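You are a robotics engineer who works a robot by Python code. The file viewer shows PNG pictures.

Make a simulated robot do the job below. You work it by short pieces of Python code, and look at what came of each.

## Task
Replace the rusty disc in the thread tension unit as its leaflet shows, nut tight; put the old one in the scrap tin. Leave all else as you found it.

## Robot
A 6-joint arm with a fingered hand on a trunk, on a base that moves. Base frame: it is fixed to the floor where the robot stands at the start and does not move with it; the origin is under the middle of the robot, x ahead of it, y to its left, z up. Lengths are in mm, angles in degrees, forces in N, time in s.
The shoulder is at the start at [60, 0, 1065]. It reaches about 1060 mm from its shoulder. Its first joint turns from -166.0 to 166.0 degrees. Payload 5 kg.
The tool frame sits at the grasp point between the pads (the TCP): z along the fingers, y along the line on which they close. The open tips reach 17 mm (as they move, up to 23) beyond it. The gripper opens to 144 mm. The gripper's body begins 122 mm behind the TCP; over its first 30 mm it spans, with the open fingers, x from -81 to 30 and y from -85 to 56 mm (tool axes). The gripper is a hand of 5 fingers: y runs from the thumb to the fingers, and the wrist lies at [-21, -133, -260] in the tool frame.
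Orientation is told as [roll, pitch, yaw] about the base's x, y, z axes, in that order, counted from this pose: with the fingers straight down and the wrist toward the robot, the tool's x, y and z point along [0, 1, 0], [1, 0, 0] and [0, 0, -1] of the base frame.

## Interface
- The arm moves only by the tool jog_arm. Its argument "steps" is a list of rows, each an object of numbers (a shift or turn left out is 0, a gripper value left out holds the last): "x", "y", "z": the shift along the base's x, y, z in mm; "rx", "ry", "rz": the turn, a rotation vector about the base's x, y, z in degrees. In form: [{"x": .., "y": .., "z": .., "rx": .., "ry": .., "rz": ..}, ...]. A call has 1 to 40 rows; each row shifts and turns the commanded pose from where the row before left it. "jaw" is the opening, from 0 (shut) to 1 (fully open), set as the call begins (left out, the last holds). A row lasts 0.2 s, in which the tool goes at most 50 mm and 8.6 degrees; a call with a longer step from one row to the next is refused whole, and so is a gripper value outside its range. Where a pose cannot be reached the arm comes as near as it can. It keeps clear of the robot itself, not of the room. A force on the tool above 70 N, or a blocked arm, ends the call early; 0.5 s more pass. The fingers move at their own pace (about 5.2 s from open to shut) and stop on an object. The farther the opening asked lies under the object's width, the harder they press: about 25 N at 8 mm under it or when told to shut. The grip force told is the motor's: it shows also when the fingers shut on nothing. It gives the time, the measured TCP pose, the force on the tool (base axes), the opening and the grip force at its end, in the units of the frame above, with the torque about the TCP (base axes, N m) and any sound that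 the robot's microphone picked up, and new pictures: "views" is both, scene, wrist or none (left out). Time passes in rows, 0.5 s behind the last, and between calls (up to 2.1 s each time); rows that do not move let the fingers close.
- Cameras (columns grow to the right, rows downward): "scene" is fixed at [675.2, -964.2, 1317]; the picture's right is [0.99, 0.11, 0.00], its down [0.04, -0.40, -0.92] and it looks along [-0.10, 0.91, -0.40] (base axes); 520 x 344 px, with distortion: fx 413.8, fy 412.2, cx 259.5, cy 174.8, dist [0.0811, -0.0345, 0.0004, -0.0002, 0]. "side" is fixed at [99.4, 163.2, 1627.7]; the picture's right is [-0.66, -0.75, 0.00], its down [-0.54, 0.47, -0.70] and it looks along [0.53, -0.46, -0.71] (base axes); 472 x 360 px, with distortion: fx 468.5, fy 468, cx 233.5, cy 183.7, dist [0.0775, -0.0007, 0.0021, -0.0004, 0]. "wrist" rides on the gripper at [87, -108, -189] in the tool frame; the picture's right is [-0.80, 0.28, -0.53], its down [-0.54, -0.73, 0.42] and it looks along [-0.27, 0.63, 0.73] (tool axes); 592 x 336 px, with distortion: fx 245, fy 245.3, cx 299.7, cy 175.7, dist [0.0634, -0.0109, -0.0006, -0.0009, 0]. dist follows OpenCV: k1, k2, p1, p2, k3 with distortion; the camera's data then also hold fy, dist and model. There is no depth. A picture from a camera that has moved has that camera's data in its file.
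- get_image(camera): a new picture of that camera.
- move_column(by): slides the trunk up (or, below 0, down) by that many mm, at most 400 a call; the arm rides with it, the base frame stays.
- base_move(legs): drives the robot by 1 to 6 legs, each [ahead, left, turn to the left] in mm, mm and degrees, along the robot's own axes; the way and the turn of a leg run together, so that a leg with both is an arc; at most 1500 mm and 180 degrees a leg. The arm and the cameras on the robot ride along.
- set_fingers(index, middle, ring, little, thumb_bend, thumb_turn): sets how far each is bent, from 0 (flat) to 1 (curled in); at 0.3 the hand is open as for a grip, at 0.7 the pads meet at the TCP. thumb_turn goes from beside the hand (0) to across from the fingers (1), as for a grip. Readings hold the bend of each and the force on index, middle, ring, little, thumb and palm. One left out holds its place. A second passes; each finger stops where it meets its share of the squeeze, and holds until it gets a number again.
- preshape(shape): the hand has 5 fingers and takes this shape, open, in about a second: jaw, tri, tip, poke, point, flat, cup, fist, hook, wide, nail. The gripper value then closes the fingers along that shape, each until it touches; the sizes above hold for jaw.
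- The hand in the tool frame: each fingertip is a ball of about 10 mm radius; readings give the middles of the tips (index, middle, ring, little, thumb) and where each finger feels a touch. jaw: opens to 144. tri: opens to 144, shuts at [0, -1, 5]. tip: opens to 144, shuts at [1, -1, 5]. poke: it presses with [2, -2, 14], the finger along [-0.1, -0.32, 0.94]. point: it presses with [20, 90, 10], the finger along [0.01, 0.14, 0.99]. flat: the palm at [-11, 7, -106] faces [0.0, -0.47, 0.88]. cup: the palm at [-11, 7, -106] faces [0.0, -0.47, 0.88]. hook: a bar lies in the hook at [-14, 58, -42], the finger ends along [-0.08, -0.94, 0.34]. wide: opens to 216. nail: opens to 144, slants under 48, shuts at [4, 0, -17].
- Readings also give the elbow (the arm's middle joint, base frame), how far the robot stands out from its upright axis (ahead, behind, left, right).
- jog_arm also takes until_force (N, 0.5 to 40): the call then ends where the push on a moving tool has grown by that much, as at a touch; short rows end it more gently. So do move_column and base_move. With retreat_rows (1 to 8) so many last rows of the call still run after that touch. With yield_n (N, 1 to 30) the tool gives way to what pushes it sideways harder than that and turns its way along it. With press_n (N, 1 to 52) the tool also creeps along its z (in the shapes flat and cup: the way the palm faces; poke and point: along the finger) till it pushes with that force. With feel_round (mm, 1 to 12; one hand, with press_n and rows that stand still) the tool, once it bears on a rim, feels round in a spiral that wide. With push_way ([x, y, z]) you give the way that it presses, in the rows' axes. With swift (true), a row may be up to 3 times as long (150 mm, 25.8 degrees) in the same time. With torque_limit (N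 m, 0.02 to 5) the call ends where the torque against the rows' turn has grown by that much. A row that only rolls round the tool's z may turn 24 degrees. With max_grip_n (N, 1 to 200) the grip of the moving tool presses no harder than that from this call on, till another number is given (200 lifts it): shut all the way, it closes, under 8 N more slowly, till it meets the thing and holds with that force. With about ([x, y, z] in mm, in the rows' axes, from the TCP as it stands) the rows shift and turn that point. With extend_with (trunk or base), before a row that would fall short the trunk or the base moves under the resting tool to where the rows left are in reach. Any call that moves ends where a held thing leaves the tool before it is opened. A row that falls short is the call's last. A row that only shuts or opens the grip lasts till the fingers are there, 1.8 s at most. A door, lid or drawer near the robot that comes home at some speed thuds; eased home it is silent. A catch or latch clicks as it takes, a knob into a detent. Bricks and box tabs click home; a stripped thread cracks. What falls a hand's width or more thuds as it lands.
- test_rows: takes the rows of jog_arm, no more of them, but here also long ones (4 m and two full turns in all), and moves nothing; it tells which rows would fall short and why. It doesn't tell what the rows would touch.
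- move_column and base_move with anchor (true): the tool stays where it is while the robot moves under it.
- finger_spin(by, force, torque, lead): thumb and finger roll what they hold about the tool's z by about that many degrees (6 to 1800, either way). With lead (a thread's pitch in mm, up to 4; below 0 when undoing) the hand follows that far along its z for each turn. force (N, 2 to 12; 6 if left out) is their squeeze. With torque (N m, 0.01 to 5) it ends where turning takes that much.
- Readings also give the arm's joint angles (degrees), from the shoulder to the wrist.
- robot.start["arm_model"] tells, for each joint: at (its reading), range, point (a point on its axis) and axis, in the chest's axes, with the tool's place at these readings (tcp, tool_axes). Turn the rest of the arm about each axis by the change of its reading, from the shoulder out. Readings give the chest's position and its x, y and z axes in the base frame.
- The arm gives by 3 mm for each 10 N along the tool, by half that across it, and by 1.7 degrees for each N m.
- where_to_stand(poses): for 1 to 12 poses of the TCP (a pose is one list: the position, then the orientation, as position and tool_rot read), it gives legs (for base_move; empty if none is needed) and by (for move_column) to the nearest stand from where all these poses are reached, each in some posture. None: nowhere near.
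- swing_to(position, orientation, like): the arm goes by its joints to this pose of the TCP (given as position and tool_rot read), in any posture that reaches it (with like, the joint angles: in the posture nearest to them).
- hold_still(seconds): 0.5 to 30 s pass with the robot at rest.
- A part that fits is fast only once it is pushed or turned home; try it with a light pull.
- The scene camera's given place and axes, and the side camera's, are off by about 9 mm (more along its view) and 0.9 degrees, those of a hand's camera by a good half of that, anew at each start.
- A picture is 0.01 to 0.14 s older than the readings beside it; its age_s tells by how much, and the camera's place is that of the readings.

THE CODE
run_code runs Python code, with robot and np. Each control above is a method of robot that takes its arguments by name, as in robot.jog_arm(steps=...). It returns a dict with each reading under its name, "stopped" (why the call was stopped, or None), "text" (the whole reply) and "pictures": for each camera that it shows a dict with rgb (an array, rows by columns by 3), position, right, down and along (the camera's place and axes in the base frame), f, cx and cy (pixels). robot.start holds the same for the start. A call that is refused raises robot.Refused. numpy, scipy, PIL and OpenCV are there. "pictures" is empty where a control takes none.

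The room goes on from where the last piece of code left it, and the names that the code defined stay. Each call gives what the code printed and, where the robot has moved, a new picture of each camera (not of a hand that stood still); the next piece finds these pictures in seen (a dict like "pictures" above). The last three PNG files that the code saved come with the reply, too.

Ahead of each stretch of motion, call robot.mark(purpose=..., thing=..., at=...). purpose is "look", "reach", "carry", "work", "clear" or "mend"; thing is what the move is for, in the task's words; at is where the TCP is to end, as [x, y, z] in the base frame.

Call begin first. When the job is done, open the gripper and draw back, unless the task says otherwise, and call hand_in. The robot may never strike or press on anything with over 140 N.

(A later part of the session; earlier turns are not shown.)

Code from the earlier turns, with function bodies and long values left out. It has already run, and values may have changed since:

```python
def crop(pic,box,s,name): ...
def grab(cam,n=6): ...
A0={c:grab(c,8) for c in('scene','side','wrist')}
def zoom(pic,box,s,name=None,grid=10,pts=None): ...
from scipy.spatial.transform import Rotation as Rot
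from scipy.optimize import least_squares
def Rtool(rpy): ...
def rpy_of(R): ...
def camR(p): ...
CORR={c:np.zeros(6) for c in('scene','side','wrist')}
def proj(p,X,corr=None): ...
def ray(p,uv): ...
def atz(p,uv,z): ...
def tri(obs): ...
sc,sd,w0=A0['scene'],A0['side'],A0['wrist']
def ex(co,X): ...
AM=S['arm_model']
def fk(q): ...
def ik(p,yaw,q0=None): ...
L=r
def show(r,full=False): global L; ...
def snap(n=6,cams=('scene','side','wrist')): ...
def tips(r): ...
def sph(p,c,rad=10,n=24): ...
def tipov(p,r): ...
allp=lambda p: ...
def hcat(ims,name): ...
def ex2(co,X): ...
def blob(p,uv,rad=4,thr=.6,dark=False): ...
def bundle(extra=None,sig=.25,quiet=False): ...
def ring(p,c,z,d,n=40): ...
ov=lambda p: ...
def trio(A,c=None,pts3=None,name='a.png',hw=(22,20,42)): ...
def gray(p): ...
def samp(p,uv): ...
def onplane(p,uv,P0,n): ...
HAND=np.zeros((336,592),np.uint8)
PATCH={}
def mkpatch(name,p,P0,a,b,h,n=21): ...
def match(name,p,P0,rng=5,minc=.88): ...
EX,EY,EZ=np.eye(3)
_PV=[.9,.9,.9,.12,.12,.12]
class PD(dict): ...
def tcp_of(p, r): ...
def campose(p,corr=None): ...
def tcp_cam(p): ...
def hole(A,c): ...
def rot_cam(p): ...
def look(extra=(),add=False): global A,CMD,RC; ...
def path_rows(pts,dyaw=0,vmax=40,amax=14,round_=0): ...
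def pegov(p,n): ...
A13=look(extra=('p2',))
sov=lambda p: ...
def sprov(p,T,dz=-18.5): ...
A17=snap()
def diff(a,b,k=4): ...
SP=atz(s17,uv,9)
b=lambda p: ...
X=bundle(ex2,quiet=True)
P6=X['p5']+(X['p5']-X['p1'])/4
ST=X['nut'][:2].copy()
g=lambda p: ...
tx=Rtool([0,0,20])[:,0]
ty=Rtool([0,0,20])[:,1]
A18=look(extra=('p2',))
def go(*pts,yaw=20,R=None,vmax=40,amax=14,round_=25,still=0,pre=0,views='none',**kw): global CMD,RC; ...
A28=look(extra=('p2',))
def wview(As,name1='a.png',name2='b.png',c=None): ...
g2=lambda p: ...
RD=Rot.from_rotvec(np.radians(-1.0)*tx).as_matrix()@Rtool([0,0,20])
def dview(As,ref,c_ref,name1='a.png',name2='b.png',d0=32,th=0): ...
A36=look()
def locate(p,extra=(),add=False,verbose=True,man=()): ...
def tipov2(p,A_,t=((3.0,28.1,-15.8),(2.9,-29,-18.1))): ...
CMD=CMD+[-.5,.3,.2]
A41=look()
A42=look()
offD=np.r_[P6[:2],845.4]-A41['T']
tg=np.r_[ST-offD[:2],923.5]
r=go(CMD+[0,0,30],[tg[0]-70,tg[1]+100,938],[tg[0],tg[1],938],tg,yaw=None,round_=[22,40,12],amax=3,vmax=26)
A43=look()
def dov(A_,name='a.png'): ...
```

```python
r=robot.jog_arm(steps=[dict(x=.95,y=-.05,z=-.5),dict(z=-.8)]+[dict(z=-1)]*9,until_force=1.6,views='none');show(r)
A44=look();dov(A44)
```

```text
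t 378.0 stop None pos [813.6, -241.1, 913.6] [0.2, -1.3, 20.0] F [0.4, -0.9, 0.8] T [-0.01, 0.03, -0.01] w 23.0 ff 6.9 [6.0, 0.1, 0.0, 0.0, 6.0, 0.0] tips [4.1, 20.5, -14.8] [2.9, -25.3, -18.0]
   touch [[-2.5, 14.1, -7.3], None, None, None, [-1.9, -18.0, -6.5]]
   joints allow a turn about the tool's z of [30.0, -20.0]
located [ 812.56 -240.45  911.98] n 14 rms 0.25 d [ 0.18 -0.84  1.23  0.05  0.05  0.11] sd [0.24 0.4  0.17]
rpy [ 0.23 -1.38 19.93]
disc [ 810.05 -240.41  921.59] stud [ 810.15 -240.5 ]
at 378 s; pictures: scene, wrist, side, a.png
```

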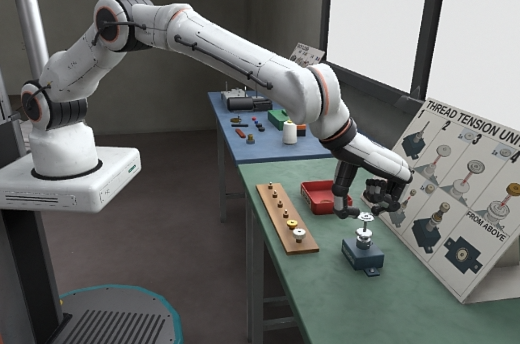

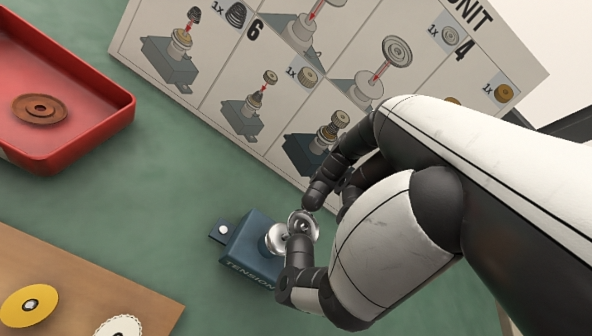

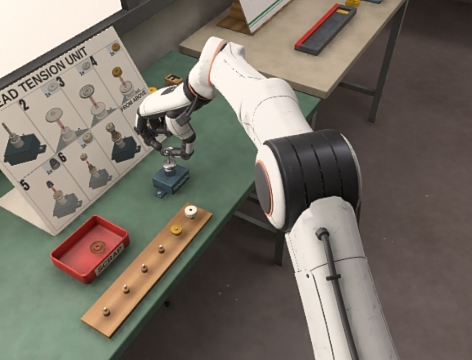

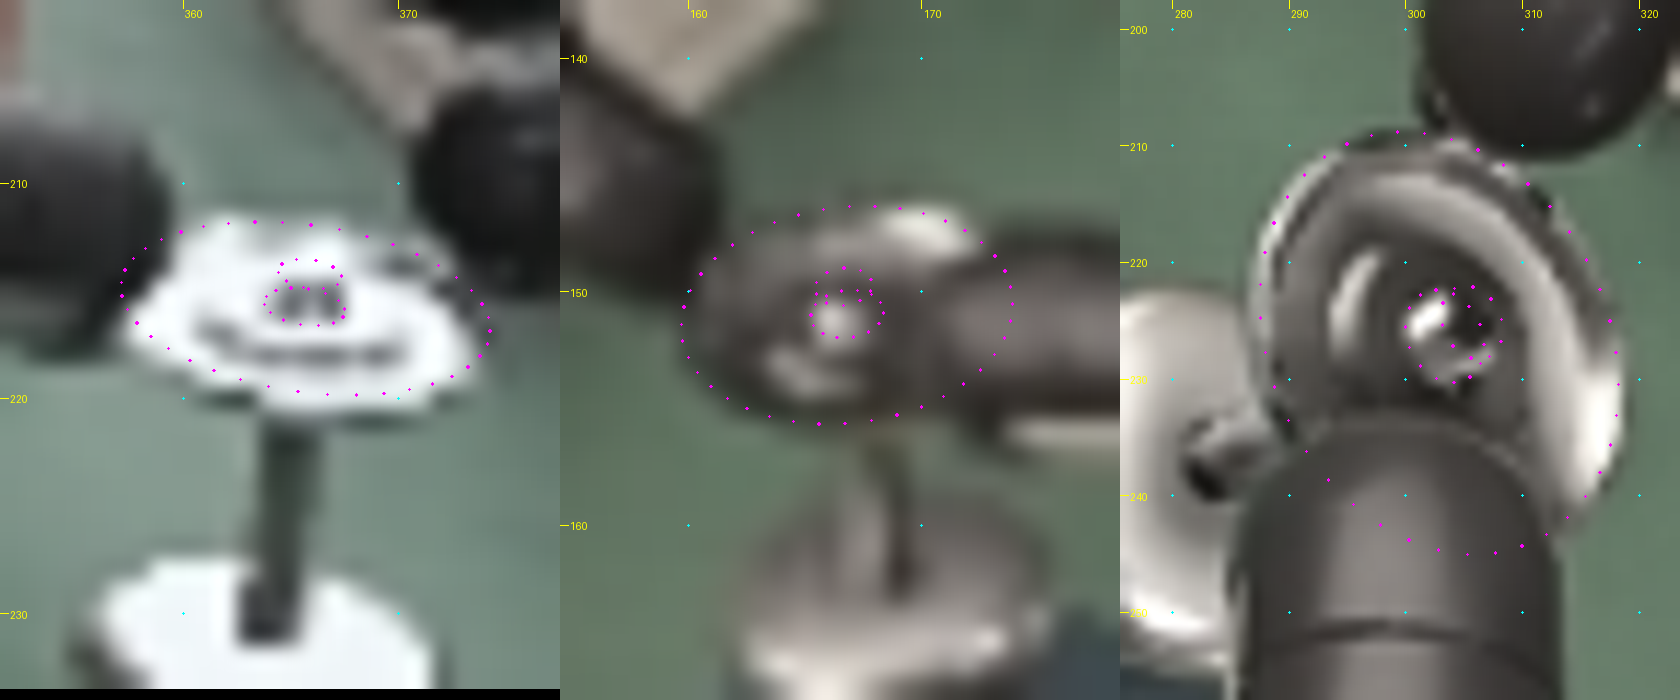

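```python
r=go([CMD[0],CMD[1],882.3],yaw=None,amax=2,vmax=4.5,until_force=2.5)
A45=look()
robot.mark(purpose='clear',thing='new disc',at=list(CMD))
r=robot.jog_arm(steps=[dict(x=0)],jaw=33/144,views='none');show(r)
A46=look()
trio(A46,c=[*ST,895],hw=(14,13,28),pts3=lambda p:ring(p,ST,891,32))
```

```text
t 380.2 stop None pos [812.0, -241.0, 884.0] [0.2, -1.3, 20.0] F [0.3, 0.3, -0.4] T [0.02, -0.02, -0.01] w 23.0 ff 6.9 [6.0, 0.0, 0.0, 0.0, 6.0, 0.1] tips [4.1, 20.5, -14.8] [2.9, -25.3, -18.0]
   touch [[-2.0, 14.0, -7.2], None, None, None, [-1.8, -17.6, -7.5]]
   joints allow a turn about the tool's z of [30.0, -20.0]
located [ 812.46 -240.21  882.71] n 9 rms 0.59 d [ 0.13  0.24 -0.67  0.11  0.06  0.03] sd [0.28 0.44 0.2 ]
rpy [ 0.24 -1.37 19.95]
t 381.5 stop None pos [812.1, -241.0, 884.3] [0.2, -1.3, 20.0] F [-0.3, 0.9, 1.1] T [0.02, 0.02, -0.02] w 32.5 ff 0.1 [0.0, 0.0, 0.0, 0.0, 0.1, 0.0] tips [2.4, 26.5, -15.8] [2.2, -27.7, -18.2]
   mean force [0.27, -0.02, -0.15]
   joints allow a turn about the tool's z of [30.0, -20.0]
located [ 812.5  -240.03  882.82] n 9 rms 0.59 d [-0.15  0.21 -0.67  0.11  0.06  0.03] sd [0.28 0.44 0.2 ]
rpy [ 0.23 -1.39 19.95]
at 381 s; pictures: scene, wrist, side, a.png
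```

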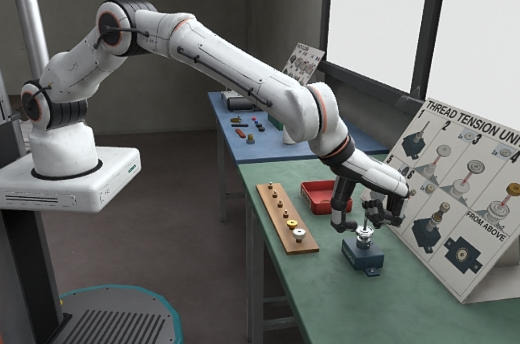

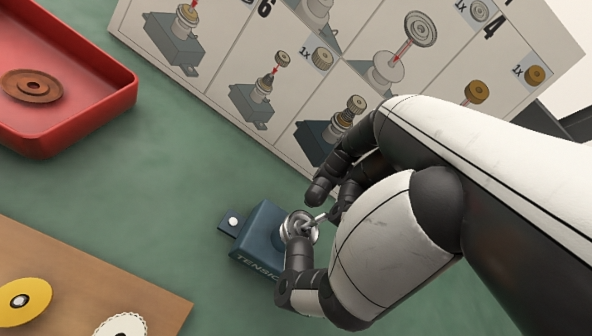

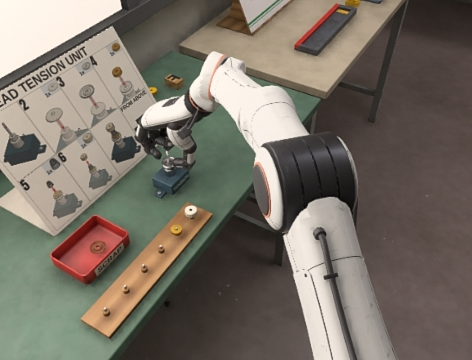

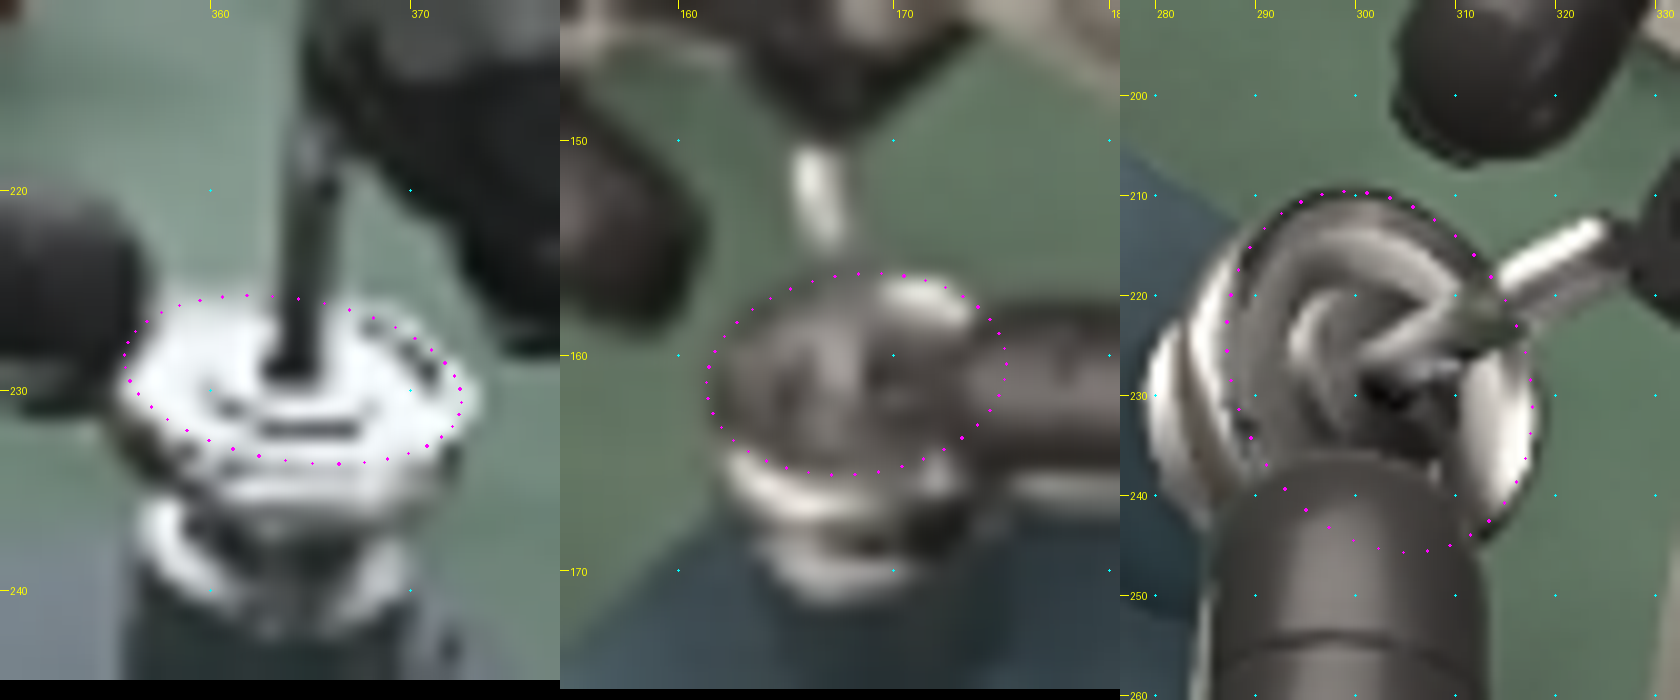

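```python
GW2=np.r_[X['p2'][:2],837.2]-1.0*tx+1.5*ty
robot.mark(purpose='reach',thing='brass washer',at=list(GW2))
r=go([CMD[0],CMD[1],945],[GW2[0],GW2[1],925],GW2+[0,0,9],R=RD,round_=[20,55],amax=9,vmax=36,jaw=28/144)
A47=look(extra=('p3','p4','p5'))
r=go(GW2,R=RD,amax=2,vmax=4,until_force=3)
r=robot.jog_arm(steps=[dict(x=0)]*3,jaw=0,max_grip_n=7,views='none');show(r)
A48=look(extra=('p3','p4','p5'))
trio(A48,c=CMD+[0,0,8],hw=(14,13,26),pts3=lambda p:np.vstack([ring(p,X['p2'],847.5,24),ring(p,X['p2'],847.5,7,14)]))
```

```text
t 384.4 stop None pos [668.8, -154.4, 848.2] [0.2, -1.0, 19.9] F [-0.2, -0.9, -0.5] T [0.02, -0.06, -0.03] w 27.9 ff 0.0 [0.0, 0.0, 0.0, 0.0, 0.0, 0.0] tips [3.3, 24.7, -16.0] [2.7, -26.7, -16.9]
   joints allow a turn about the tool's z of [20.0, -80.0]
located [ 668.82 -153.12  846.33] n 14 rms 0.78 d [-0.63 -0.54  1.54  0.06  0.09  0.06] sd [0.23 0.24 0.2 ]
rpy [ 0.21 -1.08 19.82]
t 385.8 stop None pos [667.7, -155.3, 837.9] [-0.3, -0.7, 19.9] F [0.4, 0.8, 0.0] T [0.02, 0.02, -0.03] w 27.9 ff 0.0 [0.1, 0.0, 0.0, 0.0, 0.1, 0.0] tips [3.3, 24.7, -16.0] [2.7, -26.7, -16.9]
   joints allow a turn about the tool's z of [20.0, -80.0]
t 387.7 stop None pos [667.7, -155.4, 837.9] [-0.3, -0.7, 19.9] F [0.3, 0.2, -0.3] T [0.0, 0.01, -0.01] w 14.3 ff 7.2 [6.2, 0.1, 0.0, 0.0, 6.0, 0.0] tips [3.7, 17.0, -16.2] [3.3, -20.6, -18.2]
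   mean force [0.07, -0.13, 0.09]
   touch [[-1.3, 9.7, -7.5], None, None, None, [1.1, -12.1, -7.2]]
   joints allow a turn about the tool's z of [20.0, -80.0]
located [ 668.44 -154.16  837.45] n 11 rms 0.25 d [-0.02 -0.28 -0.21 -0.04 -0.04  0.01] sd [0.31 0.23 0.26]
rpy [-0.19 -0.84 19.87]
at 388 s; pictures: scene, wrist, side, a.png
```

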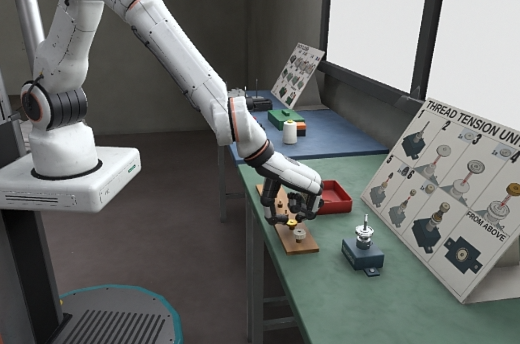

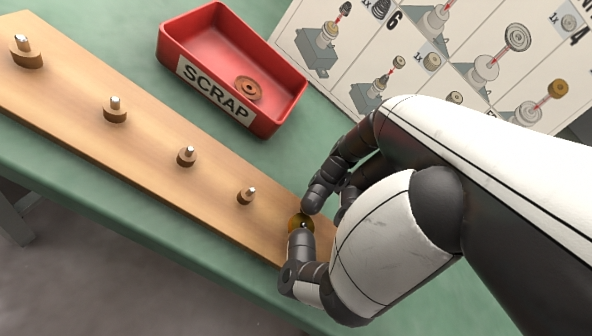

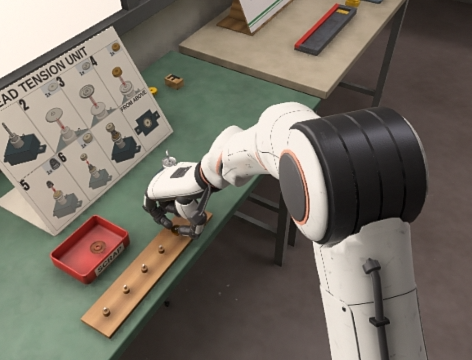

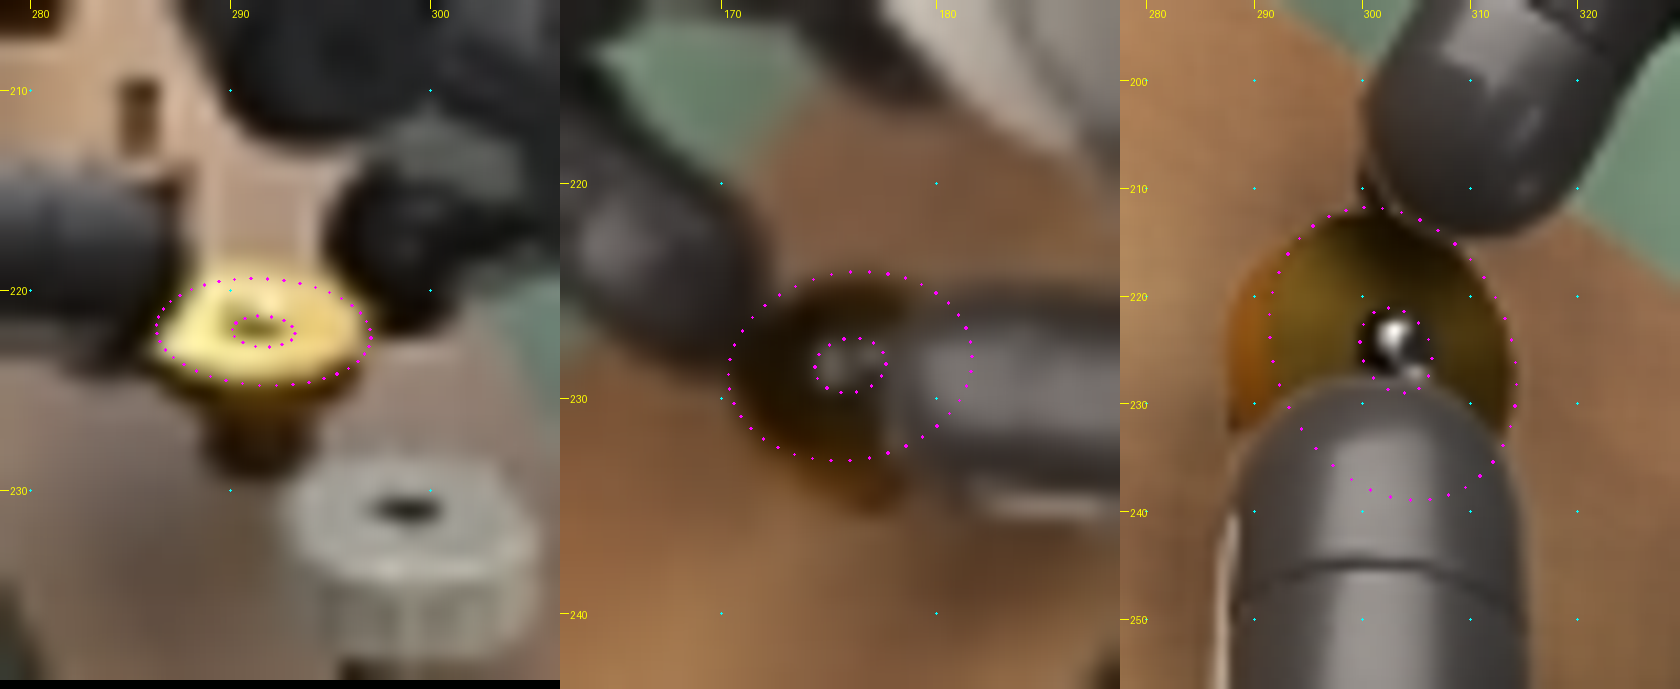

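```python
offD=np.r_[X['p2'][:2]+[-.3,0],847.5]-A48['T'];print(offD)
tg=np.r_[ST-offD[:2],925.5]
robot.mark(purpose='carry',thing='brass washer',at=[tg[0],tg[1],888])
r=go(CMD+[0,0,11],yaw=None,amax=1.5,vmax=4)
ff=r['finger forces']
if r['stopped'] is None and min(ff[0],ff[4])>5 and abs(r['gripper_width']-14.3)<.8:
    r=go([CMD[0],CMD[1],900],[tg[0]-85,tg[1]+50,938],[tg[0],tg[1],940],tg,yaw=None,round_=[35,30,12],amax=3,vmax=22)
A49=look()
def dov(A_,name='a.png',d0=24):
    c0=A_['T']+offD;print('part',c0,'stud',ST)
    f=lambda p:np.vstack([ring(p,c0,c0[2],d0),ring(p,c0,c0[2],7,14),ring(p,ST,925,5.5,10)])
    trio(A_,c=c0-[0,0,6],hw=(13,12,24),pts3=f,name=name)
dov(A49)
```

```text
[-2.34  1.11 10.05]
t 389.2 stop None pos [666.8, -154.0, 849.6] [-0.4, -0.8, 19.9] F [0.1, -0.6, -0.1] T [-0.03, -0.01, 0.03] w 14.3 ff 7.3 [6.1, 0.0, 0.0, 0.0, 5.9, 0.0] tips [3.7, 17.0, -16.2] [3.3, -20.6, -18.2]
   touch [[-1.0, 10.3, -7.0], None, None, None, [1.1, -12.6, -6.8]]
   joints allow a turn about the tool's z of [20.0, -80.0]
t 393.2 stop None pos [811.0, -241.5, 926.3] [-0.3, -0.7, 19.9] F [0.6, -0.1, -0.3] T [0.01, 0.01, 0.01] w 14.3 ff 6.8 [6.0, 0.0, 0.0, 0.0, 5.9, 0.0] tips [3.7, 17.0, -16.2] [3.3, -20.6, -18.2]
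   touch [[-1.6, 9.8, -6.9], None, None, None, [1.2, -13.0, -7.5]]
   joints allow a turn about the tool's z of [120.0, -20.0]
located [ 811.39 -241.42  924.75] n 14 rms 1.3 d [-0.2   1.43  1.16  0.12  0.04  0.  ] sd [0.3  0.53 0.23]
rpy [-0.15 -0.99 19.9 ]
part [ 809.05 -240.31  934.8 ] stud [ 810.15 -240.5 ]
at 393 s; pictures: scene, wrist, side, a.png
```

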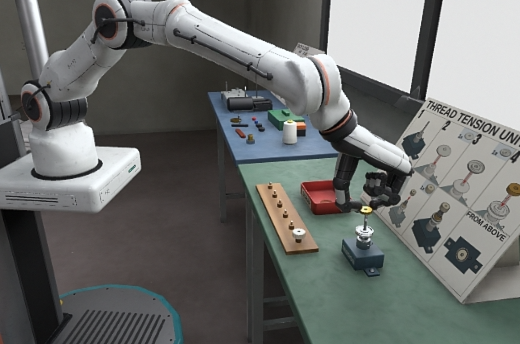

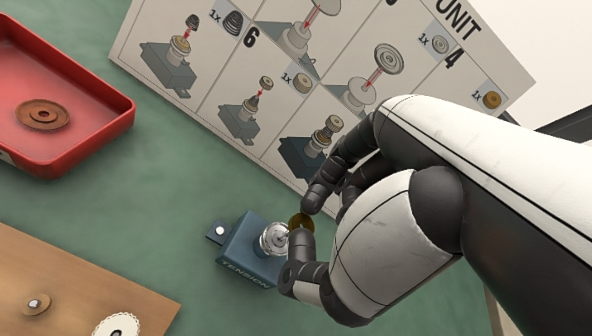

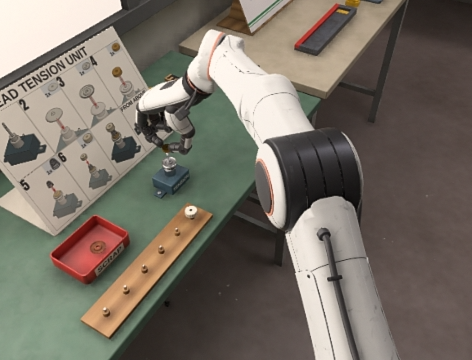

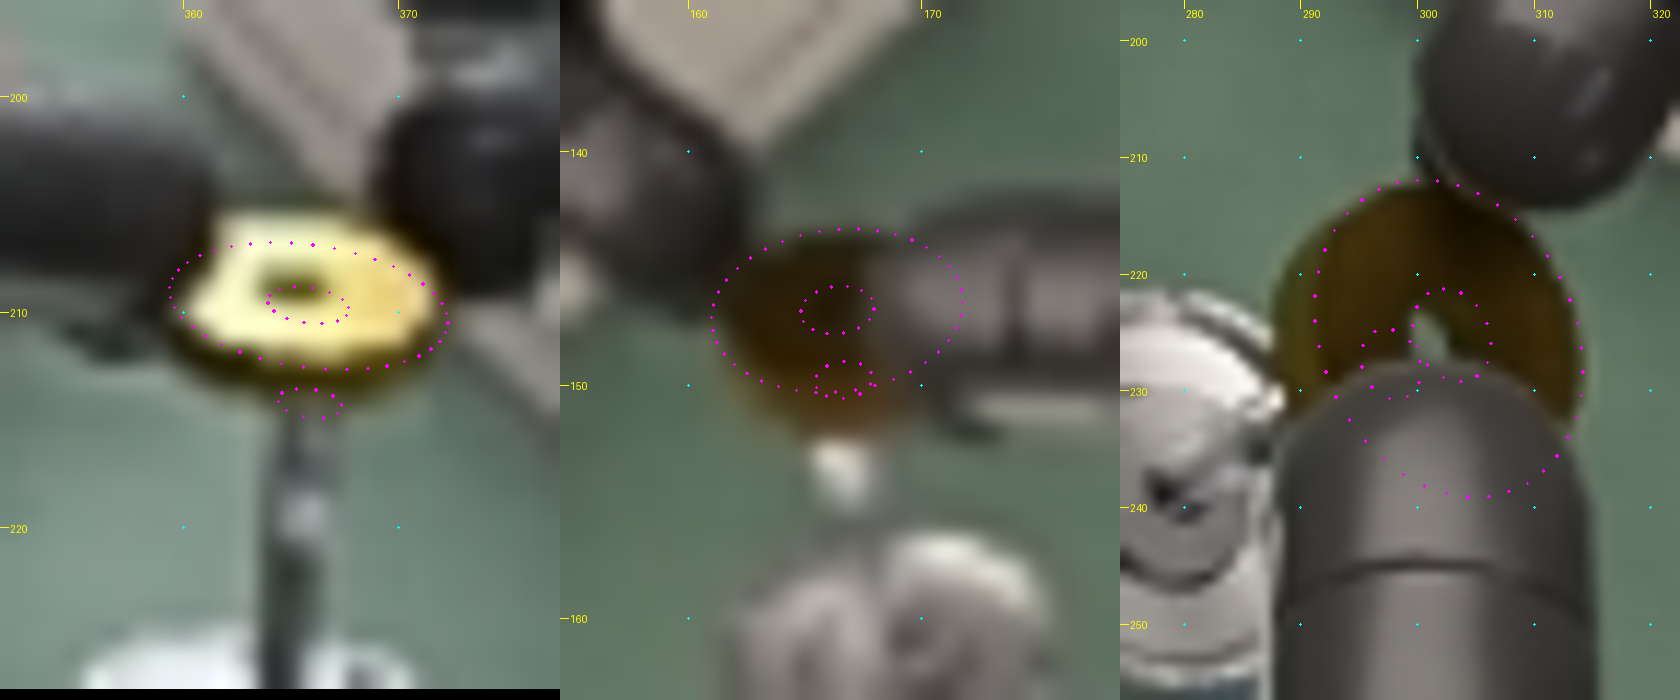

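```python
w=A49['wrist'];print([(n,np.round(proj(w,X[n])[0]-uv,1)) for n,uv,s in w['ob']])
def locate(p,extra=(),add=False,verbose=True,man=()):
    p.pop('id',None);p.pop('own',None);ob=[(n,np.array(uv,float),.3) for n,uv in man]
    for n in PATCH:
        uv=match(n,p,X[n],rng=4)
        if uv is not None: ob.append((n,uv,.15 if n[0]=='L' else .2))
    for n in extra:
        uv=proj(p,X[n])[0]
        if 8<uv[0]<584 and 8<uv[1]<329 and not HAND[int(uv[1]),int(uv[0])]: ob.append((n,blob(p,uv,6),.25))
    if not ob:
        T=tcp_cam(p);print('no landmarks',T);return T
    p['id']='tmp'
    while True:
        P_=np.array([X[o[0]] for o in ob]);UV=np.array([o[1] for o in ob]);sg=np.array([o[2] for o in ob])[:,None]
        def f(d): return np.r_[d/_PV,((proj(p,P_,{'wrist':CORR['wrist'],'tmp':d})-UV)/sg).ravel()]
        s=least_squares(f,np.zeros(6),loss='soft_l1',f_scale=1);d=s.x
        e=np.linalg.norm(s.fun[6:].reshape(-1,2),axis=1)
        if e.max()>3 and len(ob)>5: ob.pop(int(e.argmax()))
        else: break
    p['own']=d;p.pop('id');p['ob']=ob
    T=tcp_cam(p)
    if verbose: print('located',T,'n',len(ob),'rms',np.sqrt((s.fun[6:]**2).mean()).round(2),'d',d,'sd',np.sqrt(np.diag(np.linalg.inv(s.jac.T@s.jac)))[:3])
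    return T
A49=look(extra=('p2',));dov(A49)
```

```text
[('L2', array([ 0., -0.])), ('L3', array([0.1, 0. ])), ('L6', array([0., 0.])), ('L7', array([0. , 0.1])), ('L8', array([-0.,  0.])), ('L9', array([-0.,  0.])), ('L11', array([0.1, 0. ])), ('L12', array([-0. , -0.1])), ('L13', array([-0.1,  0. ])), ('B1', array([ 1.1, -0.6])), ('sL', array([-0.3,  0.1])), ('U1', array([-0.2,  0.1])), ('LM1', array([-0.,  0.])), ('LM5', array([-0.1,  0.1]))]
located [ 810.98 -241.26  925.35] n 13 rms 0.24 d [-0.17  0.5   0.6  -0.07  0.04  0.  ] sd [0.3  0.54 0.24]
rpy [-0.2  -0.84 19.8 ]
part [ 808.64 -240.15  935.4 ] stud [ 810.15 -240.5 ]
at 393 s; pictures: a.png
```

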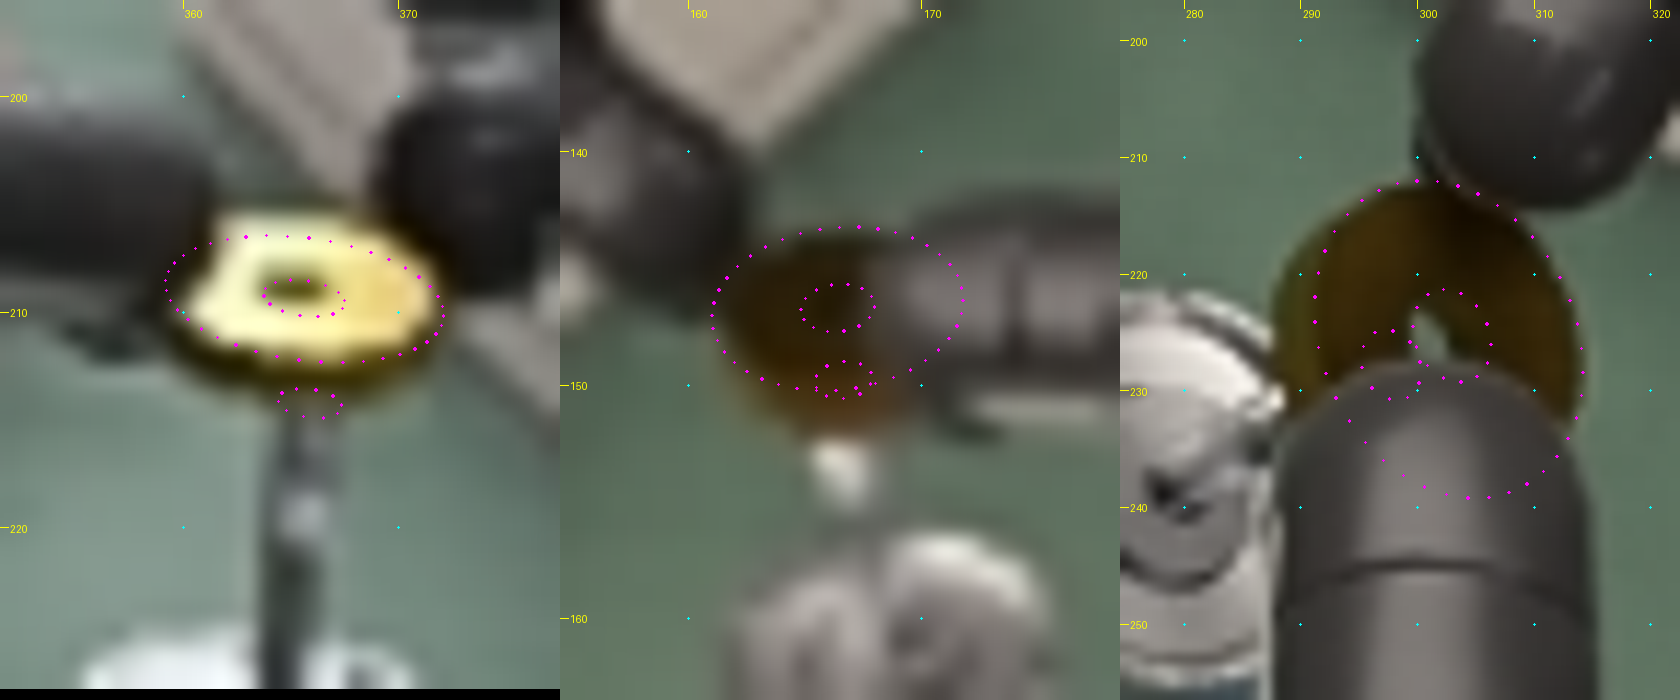

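```python
w=A49['wrist']
u1=blob(A49['scene'],(365,209),2.2,thr=.3,dark=True);print(u1)
h=tri([(A49['scene'],u1),(w,(302.6,225.1))]);print(h,proj(sc,h),proj(sd,h),proj(w,h))
for A_,nm in((A13,'A13'),(A18,'A18'),(A28,'A28'),(A36,'A36'),(A43,'A43'),(A49,'A49')):
    w_=A_['wrist'];uv=match('B1',w_,X['B1']);print(nm,None if uv is None else atz(w_,uv,831.23)-X['B1'])
print(atz(w,blob(w,proj(w,X['p2'])[0],7),850)-X['p2'])
for A_ in(A0,A17,A43,A49): print([np.round(blob(A_['scene'],proj(sc,X[n]-[0,0,15])[0],3,thr=.3,dark=True),2) for n in('p1','p3','p5')])
```

```text
[365.11 208.93]
[ 807.8  -239.64  936.05] [[365.17 208.9 ]] [[166.4  146.77]] [[302.51 225.22]]
A13 [-0.03 -0.19  0.  ]
A18 [-0.01  0.02  0.  ]
A28 [-0.22 -0.01  0.  ]
A36 [-0.    0.06  0.  ]
A43 [0.02 0.   0.  ]
A49 [-1.33  0.45  0.  ]
[-1.02  0.56 -0.05]
[array([297.84, 240.53]), array([285.02, 215.91]), array([274.29, 195.75])]
[array([297.83, 240.8 ]), array([285.18, 215.93]), array([274.35, 195.88])]
[array([297.88, 240.81]), array([285.2 , 215.93]), array([274.37, 195.83])]
[array([297.72, 240.68]), array([284.67, 215.81]), array([274.14, 195.79])]
at 393 s; pictures: none, as the robot has not moved
```

```python
for n in('p1','p2','p3','p4','p5','p6'): X[n]=X[n]+[-1.1,.5,0]
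X['B1']=X['B1']+[-1.33,.45,0]
r=robot.jog_arm(steps=[dict(x=2.1,y=-.7,z=-1),dict(z=-1),dict(z=-1)],views='none');show(r)
A50=look(extra=('p2',));offD=h-A49['T']+[.25,-.15,0];dov(A50)
u1=blob(A50['scene'],proj(sc,CMD+offD)[0],2.2,thr=.3,dark=True);print(tri([(A50['scene'],u1),(A50['wrist'],(302.6,225.1))]))
```

```text
t 394.0 stop None pos [812.3, -243.4, 922.9] [-0.3, -0.7, 19.9] F [0.2, -0.1, 0.2] T [-0.02, 0.01, -0.01] w 14.3 ff 6.9 [6.0, 0.0, 0.0, 0.0, 5.9, 0.0] tips [3.7, 17.0, -16.2] [3.3, -20.6, -18.2]
   touch [[-0.9, 9.5, -8.4], None, None, None, [0.4, -13.2, -6.9]]
   joints allow a turn about the tool's z of [120.0, -20.0]
located [ 813.29 -242.09  922.12] n 15 rms 0.17 d [ 0.21  0.39  0.49  0.01 -0.1  -0.01] sd [0.25 0.29 0.1 ]
rpy [-0.15 -0.79 19.82]
part [ 810.35 -240.62  932.82] stud [ 810.15 -240.5 ]
[ 810.35 -240.45  932.99]
at 394 s; pictures: scene, wrist, side, a.png
```

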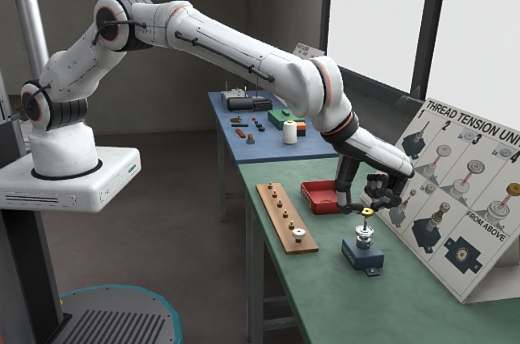

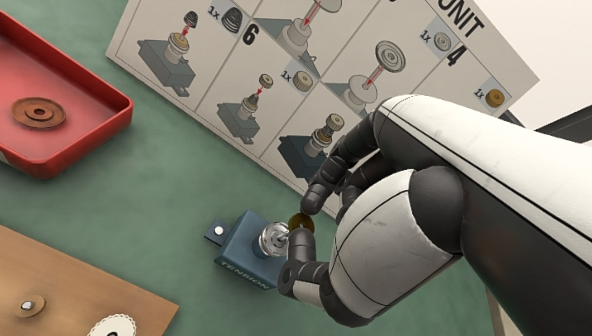

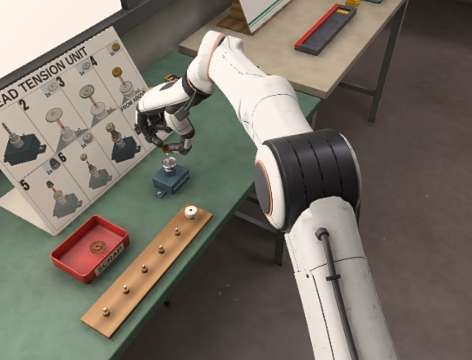

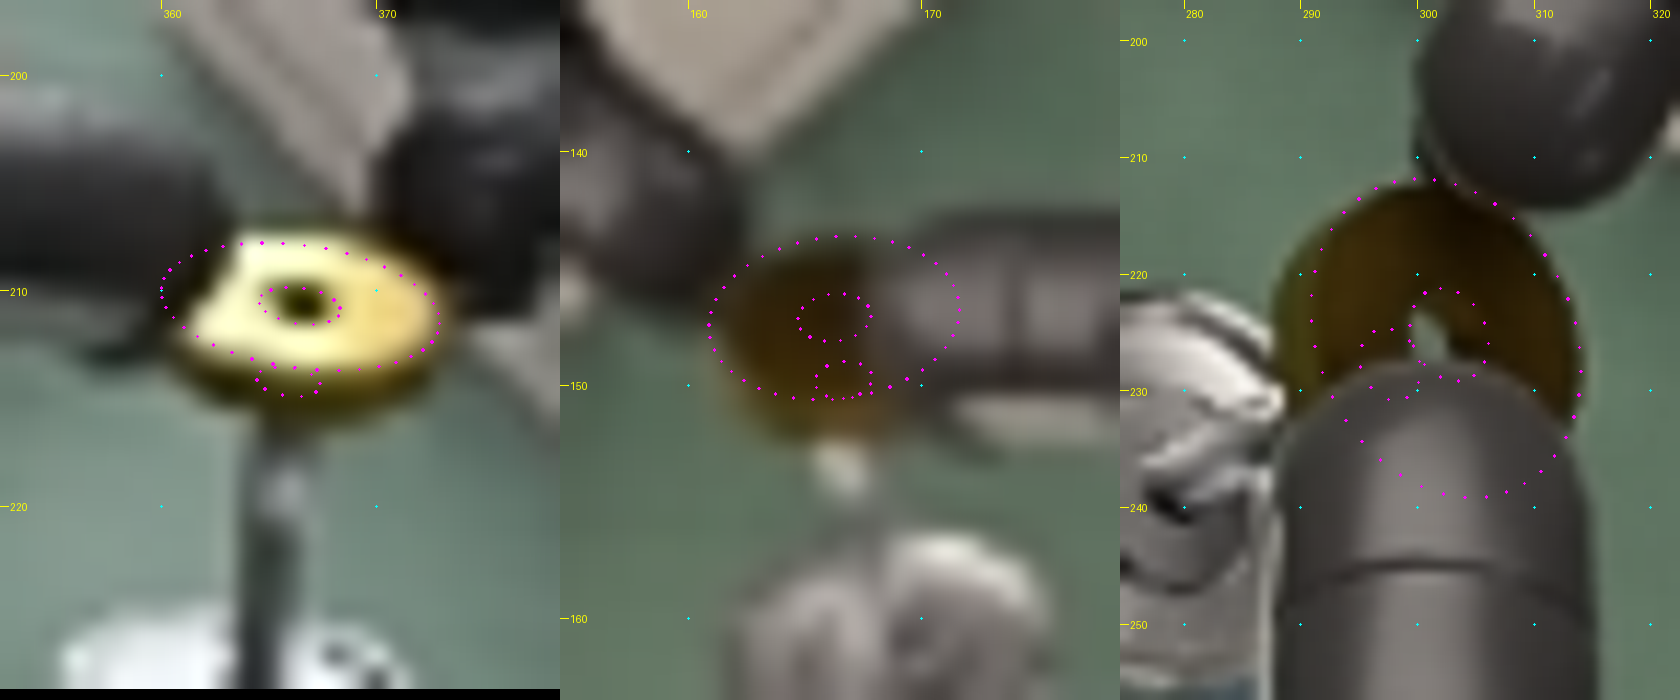

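```python
r=robot.jog_arm(steps=[dict(x=-.15,z=-1)]+[dict(z=-1)]*5+[dict(z=-2),dict(z=-3)]+[dict(z=-4)]*5+[dict(z=-2.5),dict(z=-1.3)],until_force=1.8,views='none');show(r)
A51=look(extra=('p2',))
if CMD[2]<892:
    robot.mark(purpose='clear',thing='brass washer',at=list(CMD))
    r=robot.jog_arm(steps=[dict(x=0)],jaw=30/144,views='none');show(r)
    A51=look(extra=('p2',))
trio(A51,c=[*ST,900],hw=(14,13,28),pts3=lambda p:ring(p,ST,897.5,24))
```

```text
t 397.7 stop stopped in row 15: the force on the tool changed by as much as was asked; the commanded pose now lies on the row's line, as far along as the tool got pos [813.8, -242.9, 889.3] [-0.3, -0.7, 19.9] F [0.4, -2.3, 0.2] T [-0.01, 0.0, 0.02] w 14.1 ff 7.1 [5.7, 0.1, 0.0, 0.0, 6.8, 0.0] tips [4.1, 17.9, -15.8] [3.6, -20.0, -18.0]
   touch [[-2.0, 9.7, -7.2], None, None, None, [-1.3, -12.4, -7.2]]
   joints allow a turn about the tool's z of [30.0, -20.0]
   stopped in row 15 the force on the tool changed by as much as was asked; the commanded pose now lies on the row's line, as far along as the tool got
located [ 812.89 -241.5   888.49] n 10 rms 0.41 d [ 0.36  0.32 -0.79  0.04 -0.01 -0.02] sd [0.26 0.3  0.1 ]
rpy [-0.21 -0.86 19.81]
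t 399.2 stop None pos [814.0, -242.5, 889.7] [-0.3, -0.7, 19.9] F [-0.5, 0.6, -0.9] T [0.01, 0.02, 0.04] w 30.4 ff 0.0 [0.1, 0.0, 0.1, 0.0, 0.0, 0.0] tips [3.2, 26.3, -15.6] [3.0, -25.8, -18.3]
   mean force [-0.29, -0.33, -0.22]
   joints allow a turn about the tool's z of [30.0, -20.0]
located [ 813.08 -241.06  888.75] n 10 rms 0.47 d [ 0.33  0.42 -0.77  0.05 -0.   -0.01] sd [0.26 0.3  0.1 ]
rpy [-0.22 -0.87 19.82]
at 399 s; pictures: scene, wrist, side, a.png
```

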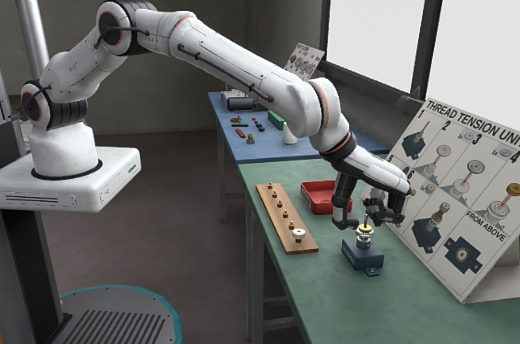

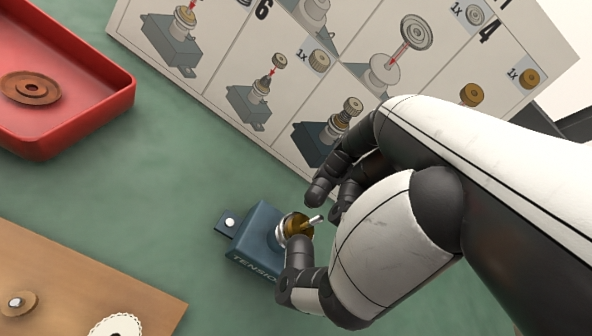

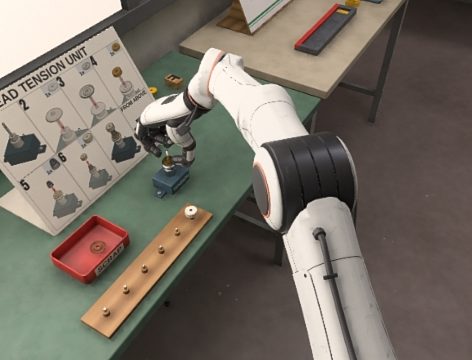

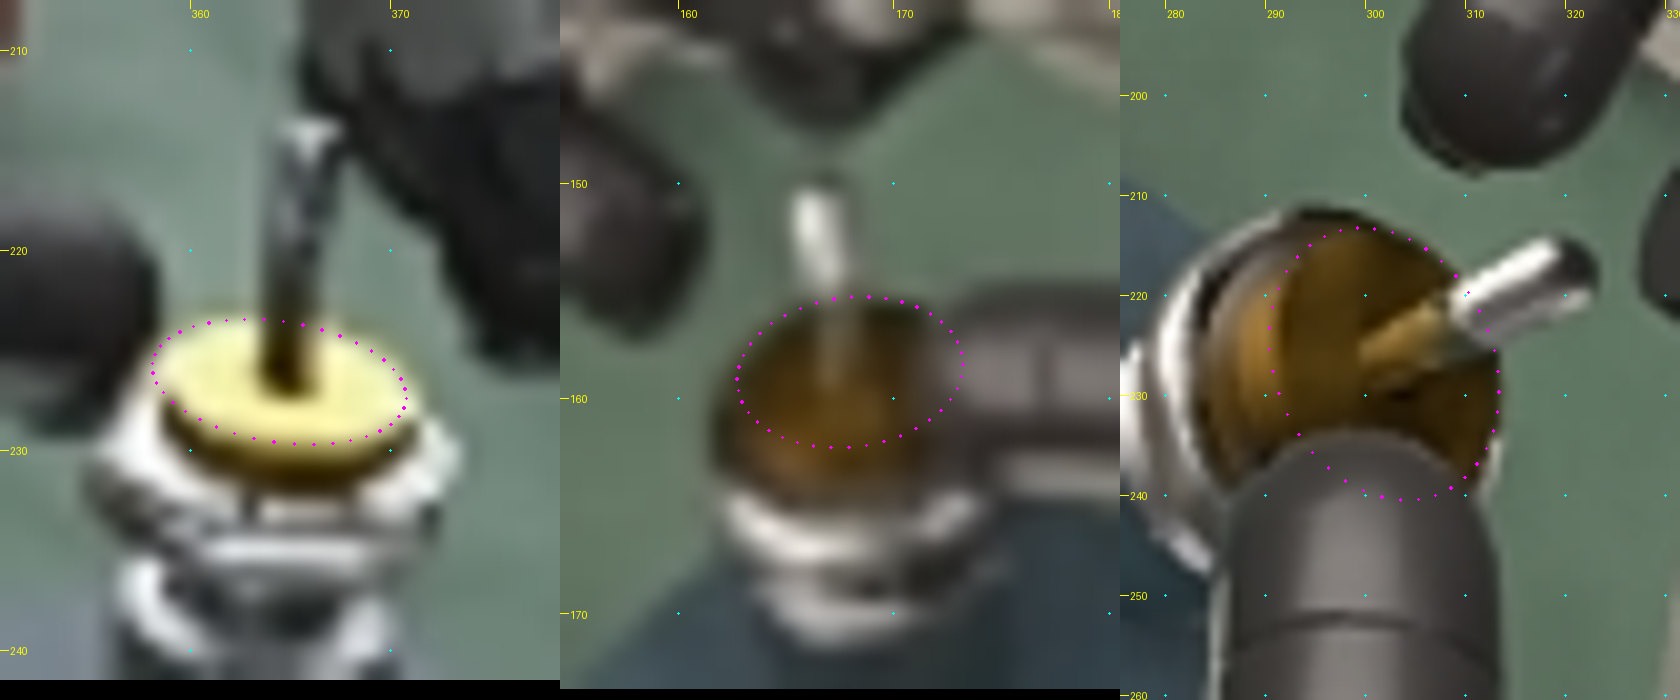

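```python
nT=np.array([.954,.300,0]);tT=np.array([-.3,.954,0])
print('wall',[atz(w0,uv,0)@nT for uv in((105,85),(200,122),(270,150))],'spring',SP@nT,SP@tT)
print('legs t',np.array([544,222,0])@tT,np.array([842,-703,0])@tT)
C,d=ray(w0,(100,60));print('edge lower?',[onplane(w0,uv,nT*532,nT) for uv in((100,54),(100,65),(200,99),(200,107))])
print('chest',[onplane(sc,uv,np.array([0,-150,0]),EY) for uv in((97,213),(97,195),(0,205))],[onplane(sc,uv,np.array([0,150,0]),EY) for uv in((140,150),(140,170))])
def chain(q,base=(0,0,0),col=0):
    T=np.eye(4);T[:3,:3]=Rot.from_euler('z',base[2],degrees=True).as_matrix();T[:3,3]=[base[0],base[1],1063.5+col];pts=[]
    for i in range(7):
        a=np.array(AM['axis'][i]);p=np.array(AM['point'][i]);pts.append(T[:3,:3]@p+T[:3,3])
        if np.linalg.norm(a)<.5: continue
        R=Rot.from_rotvec(a/np.linalg.norm(a)*np.radians(q[i]-AM['at'][i])).as_matrix()
        M=np.eye(4);M[:3,:3]=R;M[:3,3]=p-R@p;T=T@M
    return T[:3,:3]@np.array(AM['tcp'])+T[:3,3],T[:3,:3]@np.array(AM['tool_axes']).T,np.array(pts)
RNG=np.array(AM['range'],float);RNG[2]=[-1,1]
def ik2(p,Rt,q0,base=(0,0,0),col=0):
    def f(q):
        P_,R,_=chain(q,base,col);return np.concatenate([P_-p,500*Rot.from_matrix(R@Rt.T).as_rotvec(),[q[2]],.002*(q-q0)])
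    s=least_squares(f,np.clip(q0,RNG[:,0]+.01,RNG[:,1]-.01),bounds=RNG.T);return s.x,np.linalg.norm(s.fun[:6])
def dtable(P_):
    P_=np.atleast_2d(P_);a=P_@nT;z=P_[:,2]
    return np.hypot(np.maximum(532-a,0),np.maximum(np.maximum(780-z,z-860),0))
def clear(q,base,col):
    T,R,P_=chain(q,base,col);out=[]
    for a,b_,rad in((P_[0],P_[1],100),(P_[1],P_[3],90),(P_[3],P_[4],90),(P_[4],P_[5],70),(P_[5],P_[6],70),(P_[6],T+R@[-21,-30,-160],70),(T+R@[-21,-30,-160],T+R@[-21,30,-70],70),(T+R@[87,-108,-189],T+R@[60,-120,-230],35),(T,T+R@[0,-60,-20],25)):
        out.append((dtable(a+np.linspace(0,1,12)[:,None]*(b_-a))-rad).min())
    return np.array(out)
qc=np.array(L['joint angles']);print(qc)
for base in((220,-60,0),(260,-120,0),(300,-200,0),(320,-300,0)):
    for yaw in(-60,-30,-10,15,40):
        q,e=ik2(np.array([997,-250,0]),Rtool([0,0,yaw]),np.array([10,80,0,60,10,40,-50.]),base,-474)
        print(base,yaw,q,round(e,1),clear(q,base,-474).min().round())
print(robot.where_to_stand(poses=[[997,-250,0,0,0,-10],[997,-250,100,0,0,-10]])['text'])
```

```text
wall [np.float64(1112.2161643299748), np.float64(1113.2211053595624), np.float64(1107.0313339192728)] spring 875.8555488877954 -538.0188129334122
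legs t 48.588 -923.262
edge lower? [array([563.11, -17.15, 805.89]), array([562.69, -15.82, 776.82]), array([ 617.92, -191.44,  802.64]), array([ 619.65, -196.96,  777.16])]
chest [array([ 210.78, -150.  ,  840.79]), array([ 218.02, -150.  ,  888.23]), array([ -21.69, -150.  ,  848.78])] [array([203.45, 150.  , 890.11]), array([196.03, 150.  , 825.21])]
[ 26.   51.6   0.   58.5  21.8  55.5 -80.6]
(220, -60, 0) -60 [  7.72  88.47  -0.    53.65 122.06 -36.03 -60.98] 0.0 125.0
(220, -60, 0) -30 [ 13.54  84.2    0.    63.6   72.83 -12.07 -53.16] 0.0 103.0
(220, -60, 0) -10 [  17.93   84.7    -0.     62.4   126.74    7.08 -136.77] 0.0 107.0
(220, -60, 0) 15 [  22.47   89.33    0.     51.75   63.71   26.5  -107.07] 0.0 135.0
(220, -60, 0) 40 [  24.96  106.94    0.     15.82   30.1    58.13 -108.63] 0.0 217.0
(260, -120, 0) -60 [  2.48  82.38  -0.    68.06 111.9  -36.32 -43.86] 0.0 92.0
(260, -120, 0) -30 [  8.49  78.9    0.    77.16  54.47 -19.45 -25.94] 0.0 71.0
(260, -120, 0) -10 [ 13.32  78.91   0.    77.15  -5.06 -15.22   9.85] 0.0 71.0
(260, -120, 0) 15 [  18.53   81.49   -0.     70.33   95.25   22.93 -135.37] 0.0 87.0
(260, -120, 0) 40 [  21.56   87.72    0.     55.36   53.91   41.66 -126.33] 0.0 123.0
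(300, -200, 0) -60 [ -5.63  78.68   0.    77.76 109.6  -39.16 -30.85] 0.0 69.0
(300, -200, 0) -30 [  0.25  75.45  -0.    87.38  55.45 -27.14 -14.67] 0.0 49.0
(300, -200, 0) -10 [  5.5   75.04  -0.    88.71  13.68 -24.1    2.63] 0.0 47.0
(300, -200, 0) 15 [  11.61   76.37    0.     84.51  126.13   24.83 -162.53] 0.0 55.0
(300, -200, 0) 40 [  15.54   80.04   -0.     74.11   76.32   34.66 -142.63] 0.0 78.0
(320, -300, 0) -60 [-16.19  78.61   0.    77.94 119.09 -43.94 -27.66] 0.0 69.0
(320, -300, 0) -30 [-11.26  74.8   -0.    89.49  69.02 -31.21 -15.21] 0.0 45.0
(320, -300, 0) -10 [ -6.12  73.92   0.    92.57  31.08 -28.09  -1.89] 0.0 40.0
(320, -300, 0) 15 [   1.21   74.65    0.     89.42  144.57   25.23 -172.  ] 10.0 44.0
(320, -300, 0) 40 [   5.67   76.85   -0.     83.06   97.78   30.8  -154.46] 0.0 58.0
legs: [[375.0, -150.0, 0.0]]
by: -400.0
at 399 s; pictures: scene, wrist, side
```

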